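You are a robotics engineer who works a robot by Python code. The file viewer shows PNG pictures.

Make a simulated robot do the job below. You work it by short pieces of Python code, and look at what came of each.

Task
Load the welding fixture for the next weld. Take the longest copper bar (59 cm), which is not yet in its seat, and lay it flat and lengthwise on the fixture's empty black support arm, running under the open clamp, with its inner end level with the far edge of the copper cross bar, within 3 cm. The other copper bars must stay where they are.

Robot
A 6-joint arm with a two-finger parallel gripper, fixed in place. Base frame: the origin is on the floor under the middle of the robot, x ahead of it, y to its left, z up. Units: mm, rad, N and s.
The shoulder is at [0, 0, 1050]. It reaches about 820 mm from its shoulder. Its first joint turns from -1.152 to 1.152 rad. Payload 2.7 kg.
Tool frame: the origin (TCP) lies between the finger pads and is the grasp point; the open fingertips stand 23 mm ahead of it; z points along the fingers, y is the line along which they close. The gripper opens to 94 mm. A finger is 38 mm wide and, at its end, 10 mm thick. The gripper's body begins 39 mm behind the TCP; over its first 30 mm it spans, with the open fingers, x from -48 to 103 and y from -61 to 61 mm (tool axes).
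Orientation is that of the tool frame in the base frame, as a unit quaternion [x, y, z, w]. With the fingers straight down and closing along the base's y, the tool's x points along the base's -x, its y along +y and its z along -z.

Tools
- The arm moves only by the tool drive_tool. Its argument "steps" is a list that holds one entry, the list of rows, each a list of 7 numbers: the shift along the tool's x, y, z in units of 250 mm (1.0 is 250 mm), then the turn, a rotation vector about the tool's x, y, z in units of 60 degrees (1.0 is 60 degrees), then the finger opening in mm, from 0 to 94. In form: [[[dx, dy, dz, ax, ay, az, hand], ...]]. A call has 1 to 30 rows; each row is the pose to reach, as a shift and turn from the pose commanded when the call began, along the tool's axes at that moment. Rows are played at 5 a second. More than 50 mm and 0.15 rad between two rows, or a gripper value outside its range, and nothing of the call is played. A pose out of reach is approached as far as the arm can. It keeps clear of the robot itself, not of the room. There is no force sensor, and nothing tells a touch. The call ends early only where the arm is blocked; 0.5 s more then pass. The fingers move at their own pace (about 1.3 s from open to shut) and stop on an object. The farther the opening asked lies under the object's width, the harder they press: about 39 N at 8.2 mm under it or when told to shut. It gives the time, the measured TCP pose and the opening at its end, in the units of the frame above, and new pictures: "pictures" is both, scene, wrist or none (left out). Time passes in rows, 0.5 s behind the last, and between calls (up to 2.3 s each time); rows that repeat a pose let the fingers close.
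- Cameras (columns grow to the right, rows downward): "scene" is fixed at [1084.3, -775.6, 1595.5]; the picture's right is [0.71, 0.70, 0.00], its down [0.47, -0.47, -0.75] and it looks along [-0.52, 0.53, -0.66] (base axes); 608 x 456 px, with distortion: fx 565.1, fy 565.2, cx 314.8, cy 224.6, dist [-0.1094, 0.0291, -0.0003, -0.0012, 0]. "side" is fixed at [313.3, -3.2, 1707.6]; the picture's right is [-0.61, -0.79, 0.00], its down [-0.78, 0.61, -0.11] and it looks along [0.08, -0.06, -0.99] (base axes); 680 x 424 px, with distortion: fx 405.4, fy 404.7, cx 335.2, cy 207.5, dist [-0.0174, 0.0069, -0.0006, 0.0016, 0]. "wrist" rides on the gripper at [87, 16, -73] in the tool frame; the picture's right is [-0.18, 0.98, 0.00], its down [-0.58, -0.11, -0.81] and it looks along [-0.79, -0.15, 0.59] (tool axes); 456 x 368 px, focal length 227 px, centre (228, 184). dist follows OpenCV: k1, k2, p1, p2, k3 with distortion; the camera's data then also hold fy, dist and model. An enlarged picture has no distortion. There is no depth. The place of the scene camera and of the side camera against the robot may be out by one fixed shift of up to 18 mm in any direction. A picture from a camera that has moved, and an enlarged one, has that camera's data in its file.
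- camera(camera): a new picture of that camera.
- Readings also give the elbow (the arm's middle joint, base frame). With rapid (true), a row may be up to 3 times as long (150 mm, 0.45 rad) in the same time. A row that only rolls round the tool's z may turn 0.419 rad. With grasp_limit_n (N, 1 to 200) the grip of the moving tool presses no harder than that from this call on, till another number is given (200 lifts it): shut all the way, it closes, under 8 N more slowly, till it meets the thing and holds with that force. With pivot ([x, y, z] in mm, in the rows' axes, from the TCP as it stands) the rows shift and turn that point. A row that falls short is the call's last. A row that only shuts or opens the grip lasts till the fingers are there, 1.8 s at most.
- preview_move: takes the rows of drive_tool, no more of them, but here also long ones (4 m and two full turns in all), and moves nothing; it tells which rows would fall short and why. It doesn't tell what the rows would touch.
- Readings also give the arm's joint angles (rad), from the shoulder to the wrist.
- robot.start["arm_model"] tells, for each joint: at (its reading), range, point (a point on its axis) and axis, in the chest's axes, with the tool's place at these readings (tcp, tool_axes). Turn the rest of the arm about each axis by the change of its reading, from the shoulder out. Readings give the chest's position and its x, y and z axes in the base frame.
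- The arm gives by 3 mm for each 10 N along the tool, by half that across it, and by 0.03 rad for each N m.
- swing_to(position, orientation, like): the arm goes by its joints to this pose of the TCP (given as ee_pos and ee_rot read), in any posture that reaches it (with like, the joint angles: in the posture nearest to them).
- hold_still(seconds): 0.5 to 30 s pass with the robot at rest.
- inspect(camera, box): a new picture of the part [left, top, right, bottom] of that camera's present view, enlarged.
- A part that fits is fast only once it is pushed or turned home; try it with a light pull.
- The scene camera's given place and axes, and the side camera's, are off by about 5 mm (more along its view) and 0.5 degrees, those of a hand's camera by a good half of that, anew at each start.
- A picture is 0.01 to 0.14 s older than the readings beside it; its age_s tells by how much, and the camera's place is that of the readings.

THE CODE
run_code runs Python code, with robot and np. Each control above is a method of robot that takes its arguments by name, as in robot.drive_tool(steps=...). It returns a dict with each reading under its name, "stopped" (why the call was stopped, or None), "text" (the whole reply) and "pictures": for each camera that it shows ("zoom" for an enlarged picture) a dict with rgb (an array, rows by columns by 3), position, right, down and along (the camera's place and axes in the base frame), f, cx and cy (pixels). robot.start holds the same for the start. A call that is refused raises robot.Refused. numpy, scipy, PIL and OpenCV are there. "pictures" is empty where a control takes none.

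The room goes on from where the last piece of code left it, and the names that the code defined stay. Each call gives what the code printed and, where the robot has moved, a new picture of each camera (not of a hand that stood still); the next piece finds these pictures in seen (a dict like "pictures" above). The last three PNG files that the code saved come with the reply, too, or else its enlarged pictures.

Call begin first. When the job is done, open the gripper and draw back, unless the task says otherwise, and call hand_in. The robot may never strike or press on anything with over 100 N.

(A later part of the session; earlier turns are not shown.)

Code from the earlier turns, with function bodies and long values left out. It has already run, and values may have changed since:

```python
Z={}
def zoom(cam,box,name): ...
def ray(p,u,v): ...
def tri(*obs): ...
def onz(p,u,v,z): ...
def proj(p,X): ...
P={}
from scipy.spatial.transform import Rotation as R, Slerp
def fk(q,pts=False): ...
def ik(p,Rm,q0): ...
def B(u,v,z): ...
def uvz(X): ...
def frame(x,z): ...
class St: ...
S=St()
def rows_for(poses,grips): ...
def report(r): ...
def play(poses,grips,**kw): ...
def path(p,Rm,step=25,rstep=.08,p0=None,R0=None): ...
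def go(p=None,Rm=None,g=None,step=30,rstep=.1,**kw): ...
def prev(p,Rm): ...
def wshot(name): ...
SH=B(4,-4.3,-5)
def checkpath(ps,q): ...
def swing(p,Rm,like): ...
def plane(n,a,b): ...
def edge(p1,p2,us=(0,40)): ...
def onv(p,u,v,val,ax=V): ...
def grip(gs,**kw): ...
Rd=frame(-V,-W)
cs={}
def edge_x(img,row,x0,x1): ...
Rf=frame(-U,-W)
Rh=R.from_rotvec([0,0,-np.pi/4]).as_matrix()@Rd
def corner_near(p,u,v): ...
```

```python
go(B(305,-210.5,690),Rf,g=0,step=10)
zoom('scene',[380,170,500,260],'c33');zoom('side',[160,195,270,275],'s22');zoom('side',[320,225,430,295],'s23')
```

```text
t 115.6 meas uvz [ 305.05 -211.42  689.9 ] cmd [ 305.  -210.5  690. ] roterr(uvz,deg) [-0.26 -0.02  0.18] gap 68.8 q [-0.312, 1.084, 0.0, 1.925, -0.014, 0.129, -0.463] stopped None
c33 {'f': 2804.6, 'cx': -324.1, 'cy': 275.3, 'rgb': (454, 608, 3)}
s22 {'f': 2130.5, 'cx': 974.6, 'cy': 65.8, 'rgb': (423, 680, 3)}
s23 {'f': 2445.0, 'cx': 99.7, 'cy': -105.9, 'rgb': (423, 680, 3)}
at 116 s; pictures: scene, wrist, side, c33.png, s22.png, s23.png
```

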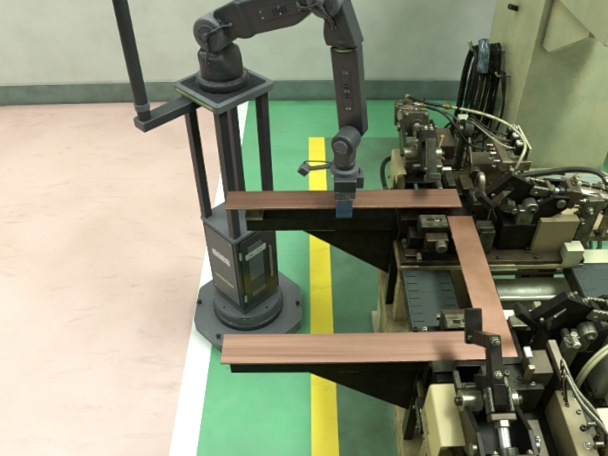

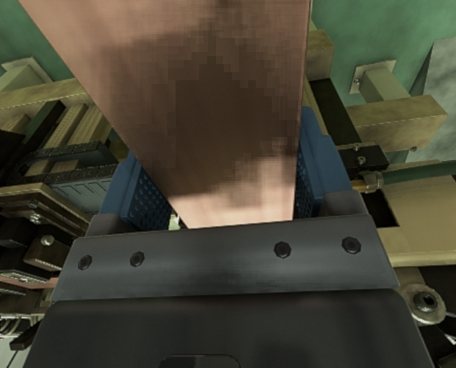

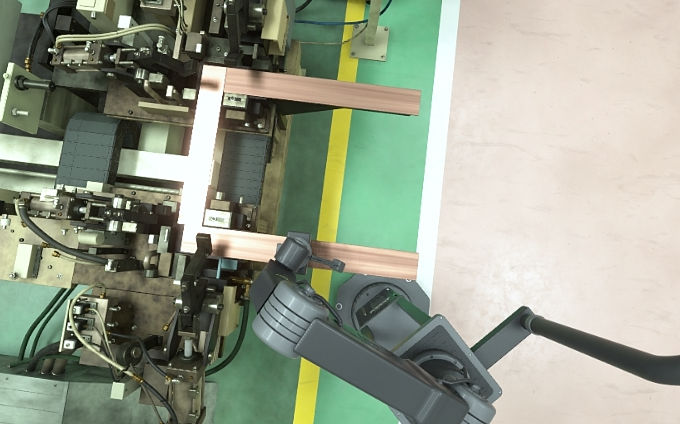

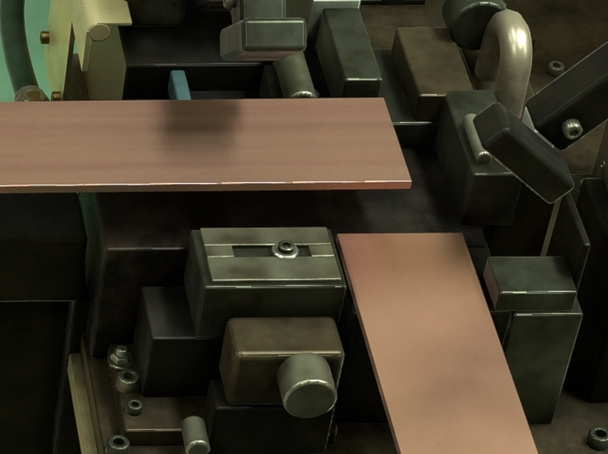

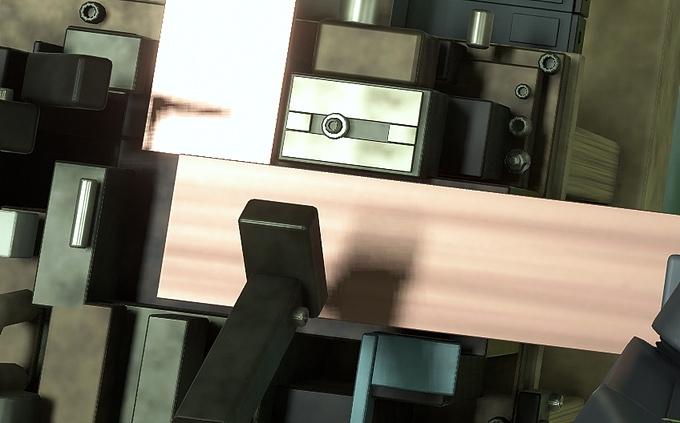

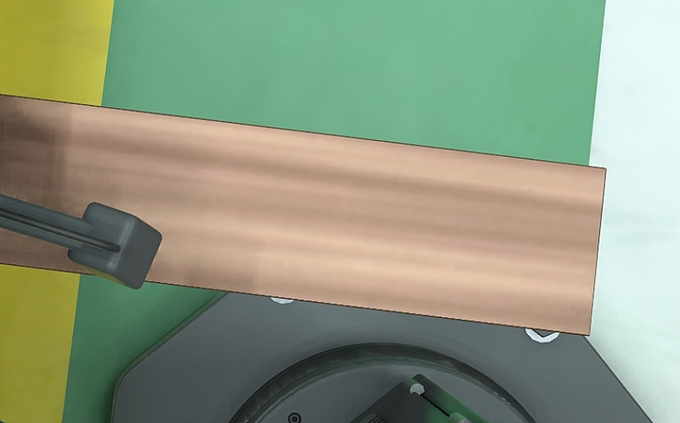

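```python
zoom('scene',[215,175,325,245],'c34')
for n,o in dict(a=[('c33',384,97),('s22',158,297)],b=[('c33',411,182),('s22',179,154)]).items():
    X,e=tri(*o);cs[n]=uvz(X);print(n,cs[n],e)
zb=(cs['a'][2]+cs['b'][2])/2
print('side cam, bar:',[uvz(onz('s22',*a,zb)) for a in [(158,297),(179,154),(620,350),(679,214)]],[uvz(onz('s23',*a,zb-4)) for a in [(590,335),(606,168)]])
print('cross',uvz(onz('s5',271,165,668.2)),uvz(onz('s5',142,150,668.2)))
print('guide',uvz(onz('s5',419,177,675)),uvz(onz('s5',279,161,675)))
print('blue',uvz(onz('s5',460,343,674)),uvz(onz('s5',378,334,674)),uvz(onz('s5',363,333,688)))
print('pad',[uvz(onz('s4',*a,659.5)) for a in [(466,304),(362,292),(375,163),(479,175)]])
print('arm',uvz(onz('s5',513,306,652)),uvz(onz('s5',521,231,652)))
print('stop base',uvz(onz('s5',116,305,663)),uvz(onz('s5',135,172,663)))
print('stop top',uvz(tri(('c4',466,172),('s5',106,168))[0]),uvz(tri(('c4',445,92),('s5',85,305))[0]))
print(proj('c34',B(8,-173,zb-4)),proj('c34',B(8,-242,zb-4)))
```

```text
c34 {'f': 3111.7, 'cx': 551.4, 'cy': 307.7, 'rgb': (454, 608, 3)}
a [ 595.66 -174.15  702.67] [3.1, 3.1]
b [ 596.54 -241.59  701.84] [3.6, 3.6]
side cam, bar: [array([ 599.15, -174.17,  702.26]), array([ 600.25, -241.72,  702.26]), array([ 380.58, -176.41,  702.26]), array([ 361.92, -242.74,  702.26])] [array([  11.99, -175.27,  698.26]), array([  12.37, -243.35,  698.26])]
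cross [ 567.71 -242.54  668.2 ] [ 631.41 -242.04  668.2 ]
guide [ 493.32 -245.49  675.  ] [ 561.89 -244.81  675.  ]
blue [ 462.   -168.92  674.  ] [ 501.82 -168.32  674.  ] [ 505.13 -168.66  688.  ]
pad [array([  57.47, -179.84,  659.5 ]), array([ 101.75, -179.41,  659.5 ]), array([ 102.33, -234.1 ,  659.5 ]), array([  57.8, -234.5,  659.5])]
arm [ 443.95 -188.84  652.  ] [ 445.39 -225.77  652.  ]
stop base [ 633.66 -165.89  663.  ] [ 635.11 -231.04  663.  ]
stop top [ 628.5  -230.79  699.92] [ 629.83 -166.09  699.67]
[ 80.94 119.9 ] [ 64.75 215.11]
at 116 s; pictures: c34.png
```

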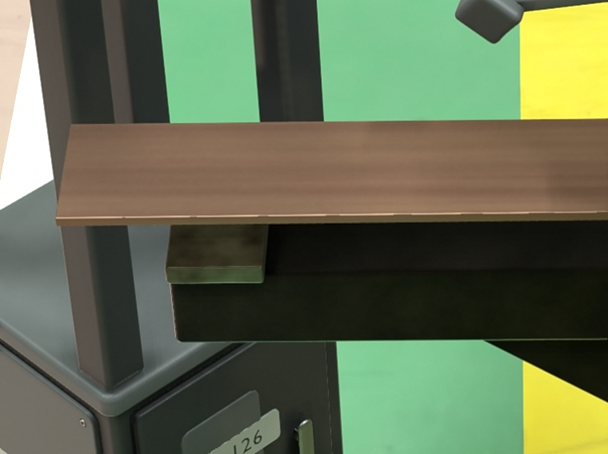

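```python
for n,o in dict(c=[('c34',71,125),('s23',590,335)],d=[('c34',56,217),('s23',606,168)]).items():
    X,e=tri(*o);cs[n]=uvz(X);print(n,cs[n],e)
go(B(332.5,-208.3,674),Rf,g=0,step=5)
zoom('scene',[380,170,500,260],'c35');zoom('side',[160,195,270,275],'s24');zoom('side',[320,225,430,295],'s25')
```

```text
c [   7.44 -175.25  696.39] [4.1, 4.1]
d [   8.16 -243.48  697.77] [4.0, 4.0]
t 118.1 meas uvz [ 332.69 -209.37  675.1 ] cmd [ 332.5 -208.3  674. ] roterr(uvz,deg) [-0.    0.    0.18] gap 68.8 q [-0.349, 1.147, 0.0, 1.817, -0.01, 0.178, -0.429] stopped None
c35 {'f': 2804.6, 'cx': -324.1, 'cy': 275.3, 'rgb': (454, 608, 3)}
s24 {'f': 2130.5, 'cx': 974.6, 'cy': 65.8, 'rgb': (423, 680, 3)}
s25 {'f': 2445.0, 'cx': 99.7, 'cy': -105.9, 'rgb': (423, 680, 3)}
at 118 s; pictures: scene, wrist, side, c35.png, s24.png, s25.png
```

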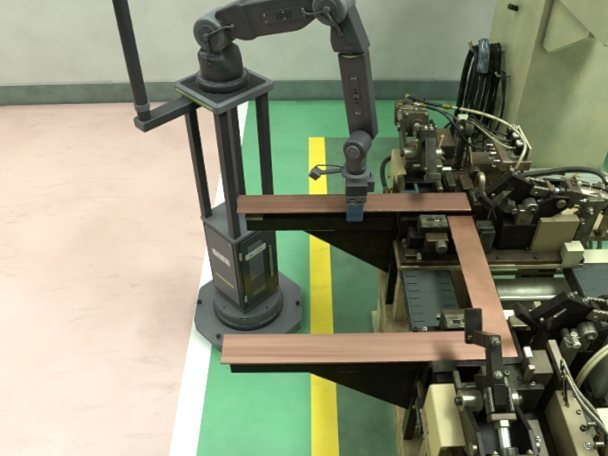

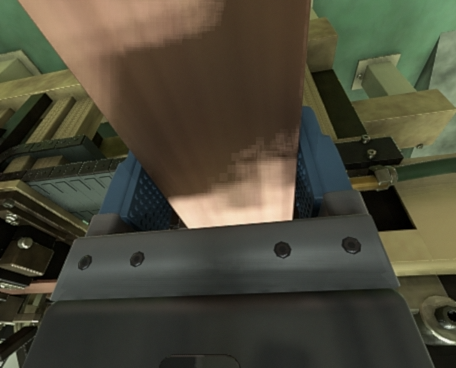

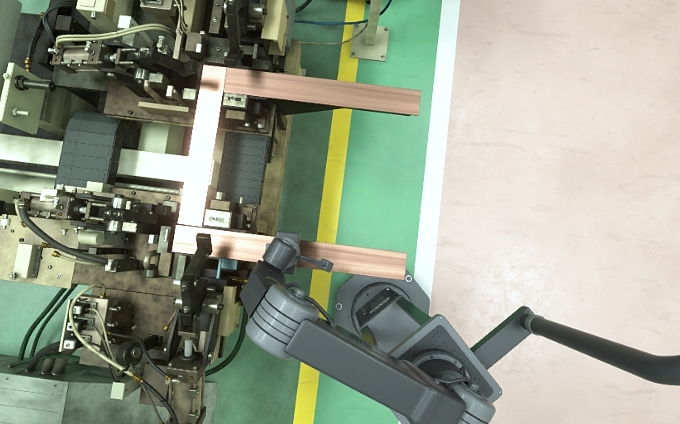

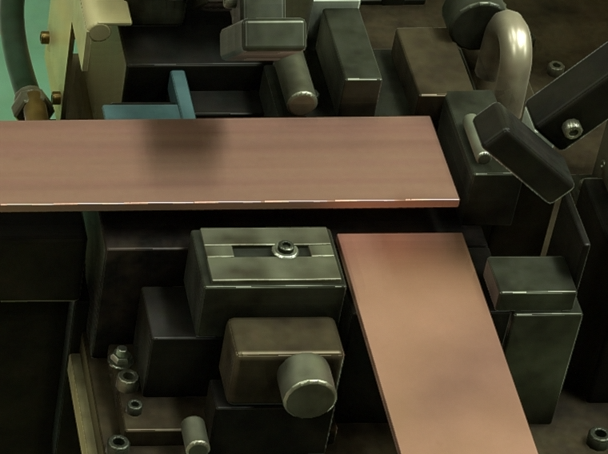

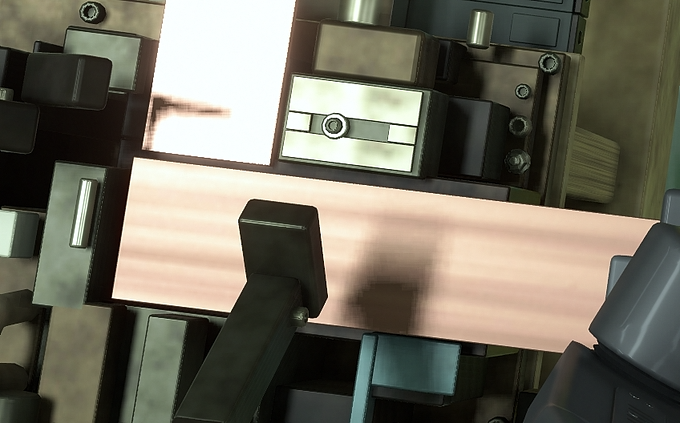

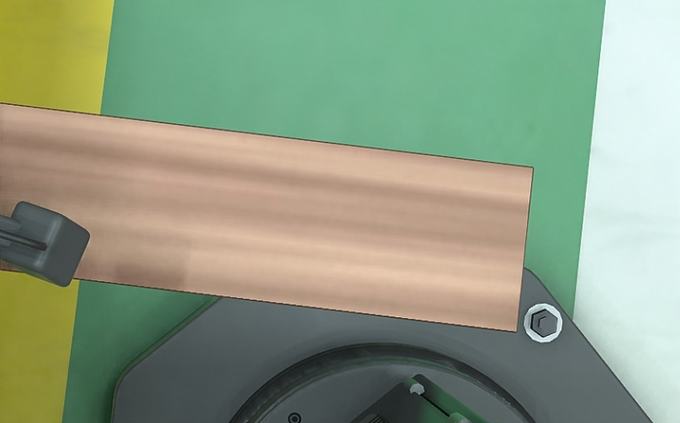

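```python
for n,o in dict(a=[('c35',430,116),('s24',112,298)],b=[('c35',458,200),('s24',134,157)]).items():
    X,e=tri(*o);cs[n]=uvz(X);print(n,cs[n],e,uvz(onz(*o[1],cs[n][2])))
go(B(332.5,-208.3,660.5),Rf,g=0,step=2.5)
zoom('scene',[380,170,500,260],'c36');zoom('side',[160,195,270,275],'s26');zoom('scene',[215,175,325,245],'c37')
```

```text
a [ 623.16 -170.21  686.96] [3.2, 3.2] [ 626.59 -170.26  686.96]
b [ 623.53 -237.79  686.74] [3.5, 3.5] [ 627.32 -237.92  686.74]
t 120.4 meas uvz [ 331.14 -207.96  660.8 ] cmd [ 332.5 -208.3  660.5] roterr(uvz,deg) [-0.    0.    0.18] gap 68.8 q [-0.351, 1.187, 0.0, 1.791, -0.01, 0.162, -0.428] stopped None
c36 {'f': 2804.6, 'cx': -324.1, 'cy': 275.3, 'rgb': (454, 608, 3)}
s26 {'f': 2130.5, 'cx': 974.6, 'cy': 65.8, 'rgb': (423, 680, 3)}
c37 {'f': 3111.7, 'cx': 551.4, 'cy': 307.7, 'rgb': (454, 608, 3)}
at 120 s; pictures: scene, wrist, side, c36.png, s26.png, c37.png
```

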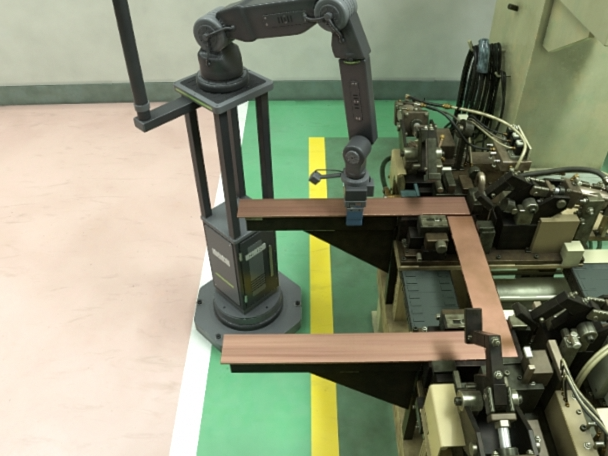

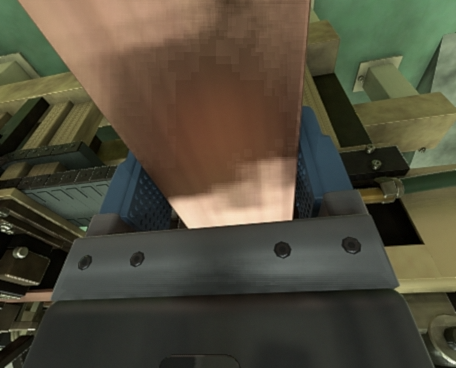

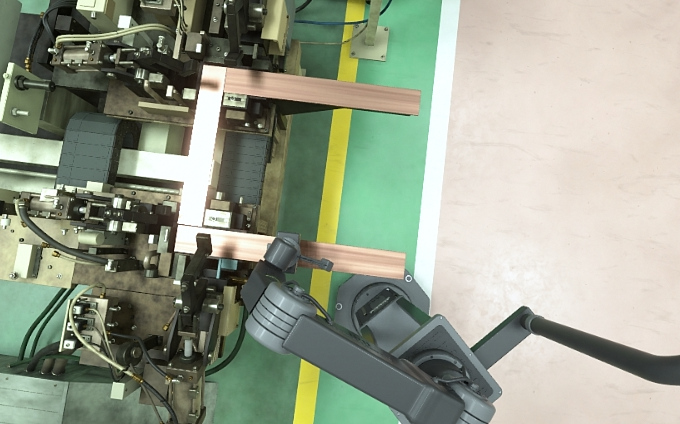

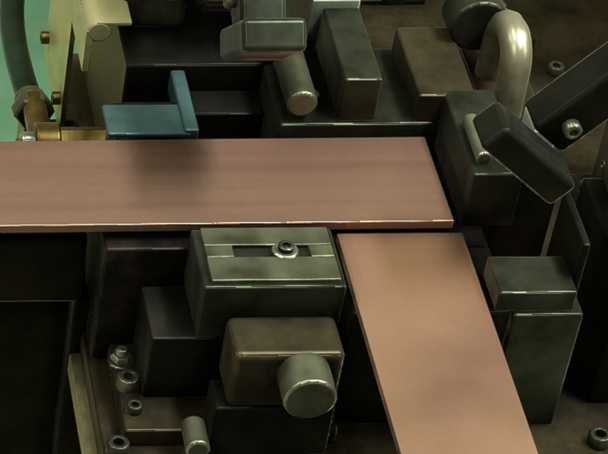

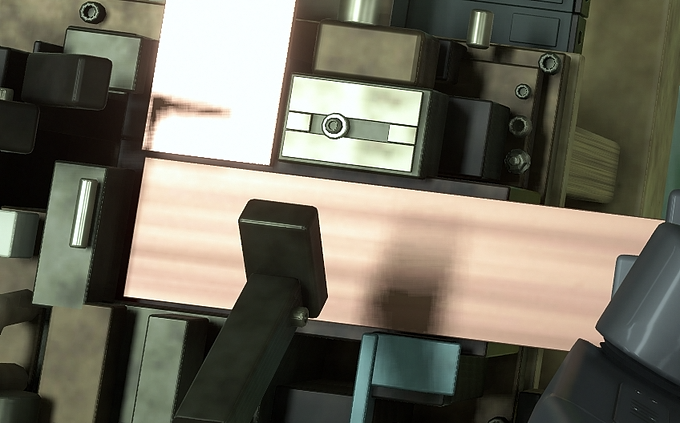

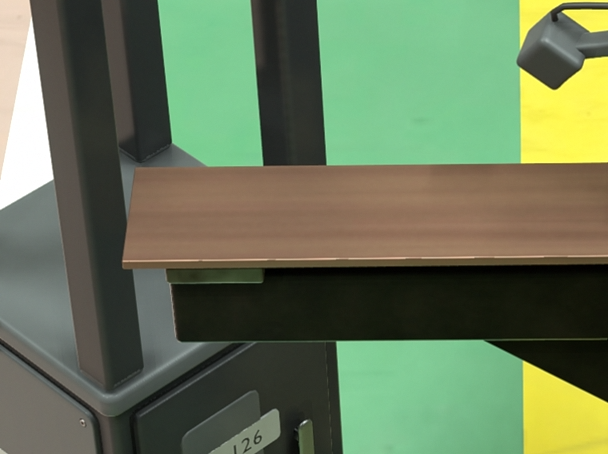

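```python
go(B(334.5,-209.2,659.5),Rf,g=0,step=1.5)
go(B(334.5,-209.2,655.3),Rf,g=0,step=1.2)
zoom('scene',[380,170,500,260],'c38')
grip([60,64,68,72,76,82,88,94,94])
zoom('scene',[380,170,500,260],'c39');zoom('side',[160,195,270,275],'s27')
```

```text
t 121.3 meas uvz [ 333.68 -209.37  660.1 ] cmd [ 334.5 -209.2  659.5] roterr(uvz,deg) [-0.    0.    0.18] gap 68.8 q [-0.351, 1.192, 0.0, 1.78, -0.012, 0.169, -0.426] stopped None
t 122.6 meas uvz [ 335.73 -207.18  656.1 ] cmd [ 334.5 -209.2  655.3] roterr(uvz,deg) [-0.    0.    0.18] gap 68.8 q [-0.353, 1.204, 0.0, 1.768, -0.009, 0.171, -0.428] stopped None
c38 {'f': 2804.6, 'cx': -324.1, 'cy': 275.3, 'rgb': (454, 608, 3)}
t 125.6 meas uvz [ 334.04 -208.46  655.8 ] cmd [ 334.5 -209.2  655.3] roterr(uvz,deg) [-0.04 -0.11  0.18] gap 93.9 q [-0.351, 1.206, 0.0, 1.766, 0.009, 0.168, -0.449] stopped None
c39 {'f': 2804.6, 'cx': -324.1, 'cy': 275.3, 'rgb': (454, 608, 3)}
s27 {'f': 2130.5, 'cx': 974.6, 'cy': 65.8, 'rgb': (423, 680, 3)}
at 126 s; pictures: scene, wrist, side, c38.png, c39.png, s27.png
```

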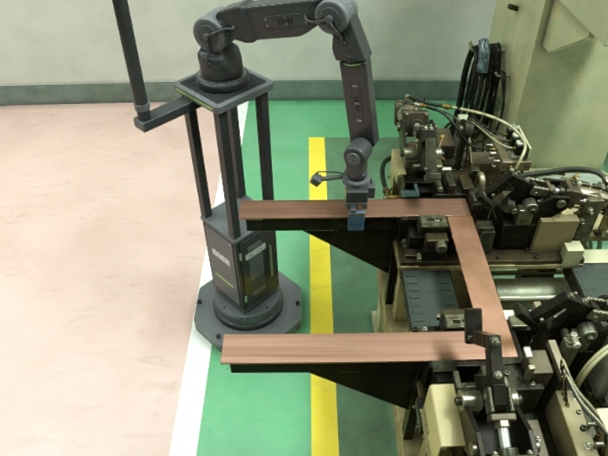

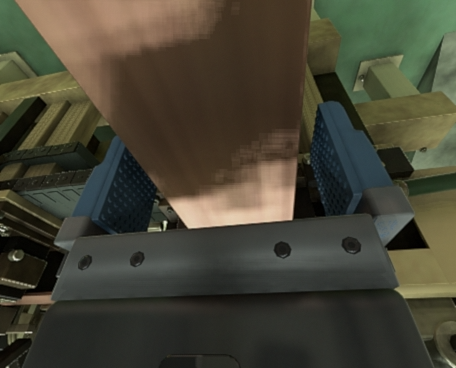

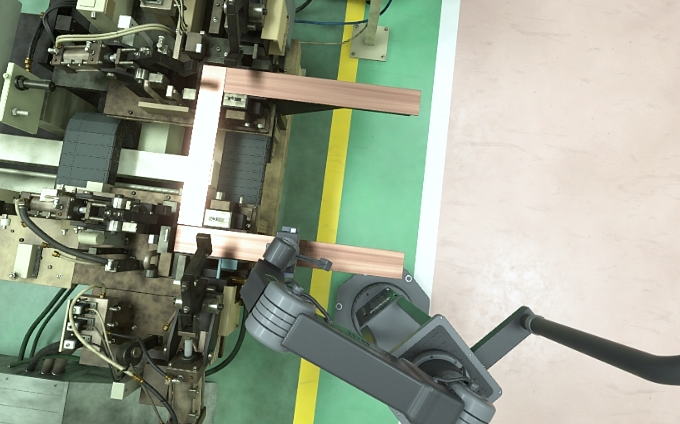

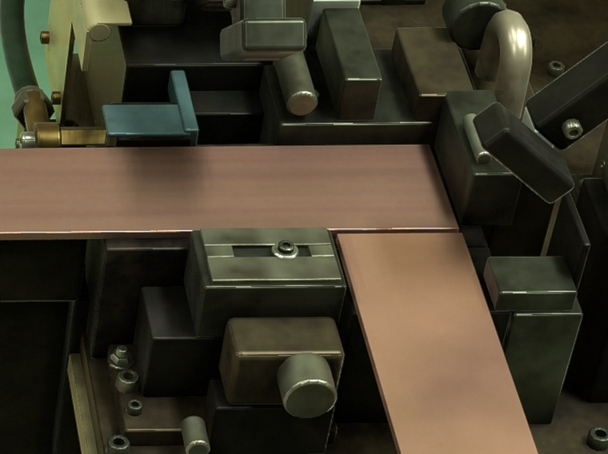

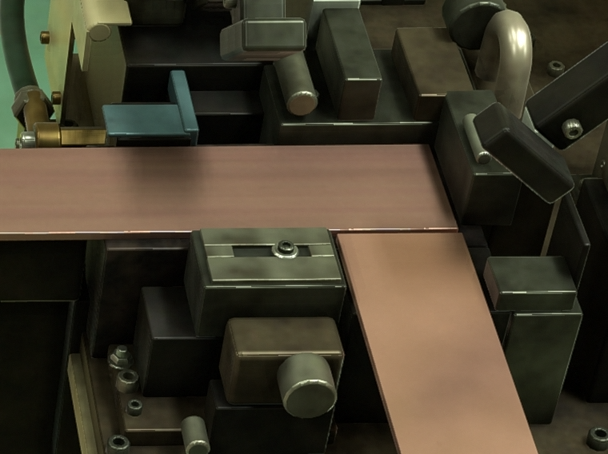

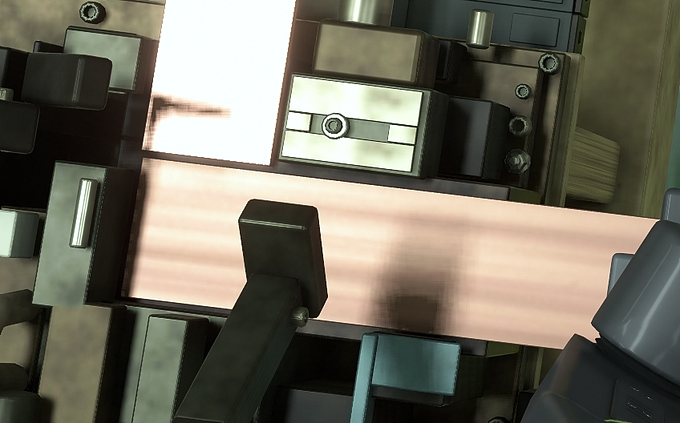

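```python
go(B(334,-209,760),Rf,g=94,step=15)
go(B(320,-225,850),Rf,g=94,step=25)
zoom('wrist',[190,95,320,215],'wZ')
go(B(100,-430,920),Rf,g=94,step=30)
robot.hold_still(seconds=2)
zoom('scene',[380,170,500,260],'c40');zoom('side',[160,195,270,275],'s28');zoom('scene',[215,175,325,245],'c41');zoom('side',[320,225,430,295],'s29')
for n,o in dict(a=[('c40',429,144),('s28',122,297)],b=[('c40',458,228),('s28',143,157)],cross=[('c40',462,233),('s28',142,150)]).items():
    X,e=tri(*o);print(n,uvz(X),e)
zoom('scene',[200,300,540,385],'c42');zoom('side',[160,50,440,300],'s30');zoom('scene',[220,165,500,255],'c43')
print('seated bar outer corner then/now',proj('c42',P['low_out_near']),'cross near corner',proj('c42',P['cross_near_r']))
```

```text
t 128.3 meas uvz [ 333.26 -208.24  760.3 ] cmd [ 334. -209.  760.] roterr(uvz,deg) [ 0.02 -0.26  0.18] gap 93.9 q [-0.351, 0.892, 0.0, 1.944, 0.005, 0.302, -0.443] stopped None
t 130.0 meas uvz [ 320.67 -224.51  849.5 ] cmd [ 320. -225.  850.] roterr(uvz,deg) [-0.04 -0.11  0.18] gap 93.9 q [-0.297, 0.637, 0.0, 2.016, 0.003, 0.485, -0.496] stopped None
wZ {'f': 696.4, 'cx': 145.2, 'cy': 272.9, 'rgb': (368, 456, 3)}
t 133.7 meas uvz [  98.5  -430.13  920.4 ] cmd [ 100. -430.  920.] roterr(uvz,deg) [ 0.02 -0.26  0.18] gap 93.9 q [0.45, 0.572, 0.0, 1.805, 0.007, 0.764, -1.244] stopped None
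c40 {'f': 2804.6, 'cx': -324.1, 'cy': 275.3, 'rgb': (454, 608, 3)}
s28 {'f': 2130.5, 'cx': 974.6, 'cy': 65.8, 'rgb': (423, 680, 3)}
c41 {'f': 3111.7, 'cx': 551.4, 'cy': 307.7, 'rgb': (454, 608, 3)}
s29 {'f': 2445.0, 'cx': 99.7, 'cy': -105.9, 'rgb': (423, 680, 3)}
a [ 625.94 -170.3   668.24] [3.2, 3.2]
b [ 626.54 -238.58  668.75] [3.4, 3.4]
cross [ 627.87 -241.91  668.23] [3.3, 3.3]
c42 {'f': 987.8, 'cx': 203.0, 'cy': 19.3, 'rgb': (454, 608, 3)}
s30 {'f': 681.4, 'cx': 400.1, 'cy': 266.5, 'rgb': (423, 680, 3)}
c43 {'f': 1213.8, 'cx': 204.3, 'cy': 258.8, 'rgb': (454, 608, 3)}
seated bar outer corner then/now [ 39.39 262.21] cross near corner [567.44 253.96]
at 136 s; pictures: scene, wrist, side, c42.png, s30.png, c43.png
```

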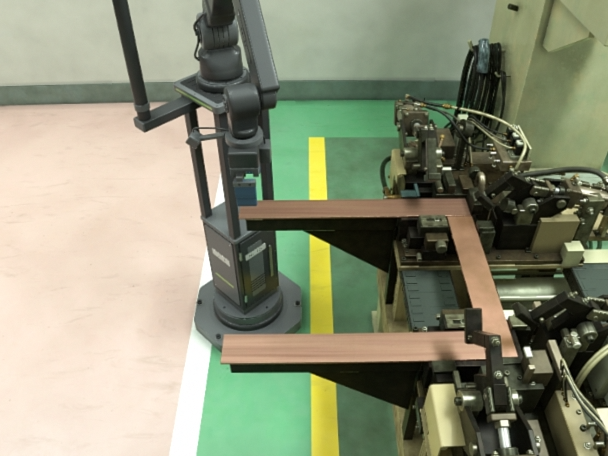

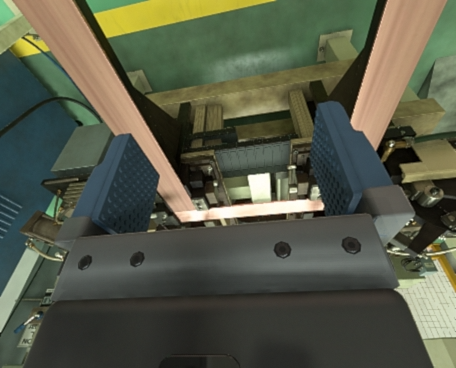

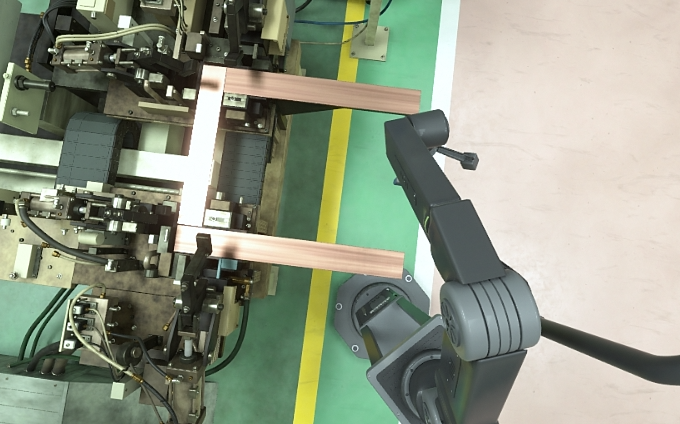

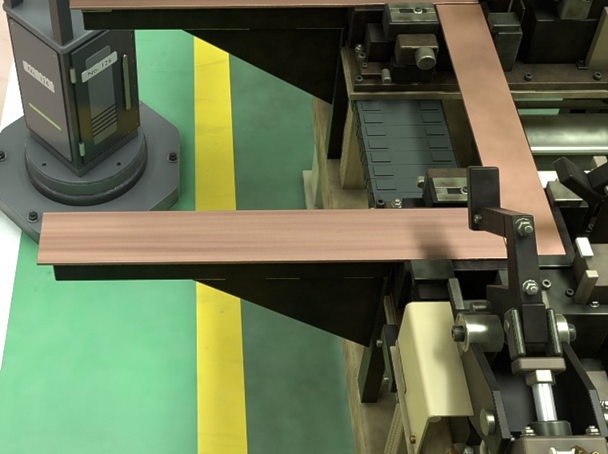

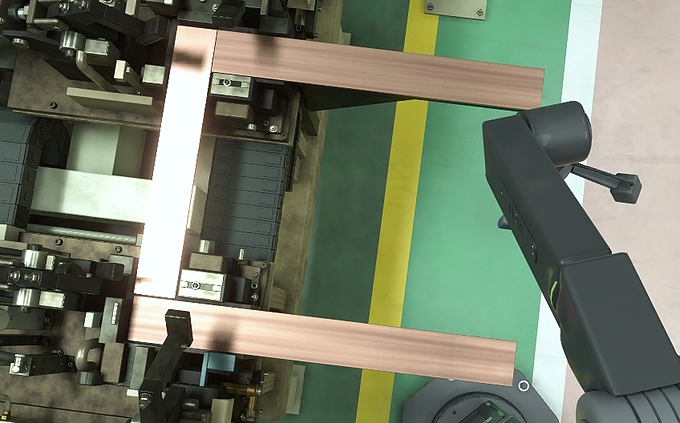

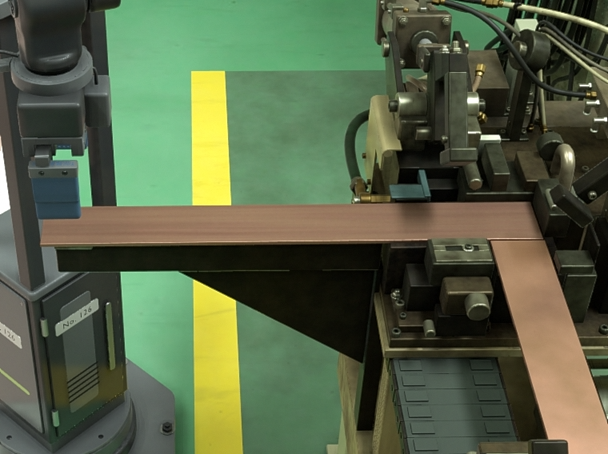

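Request:
hand_in()

```text
Handed in.
```

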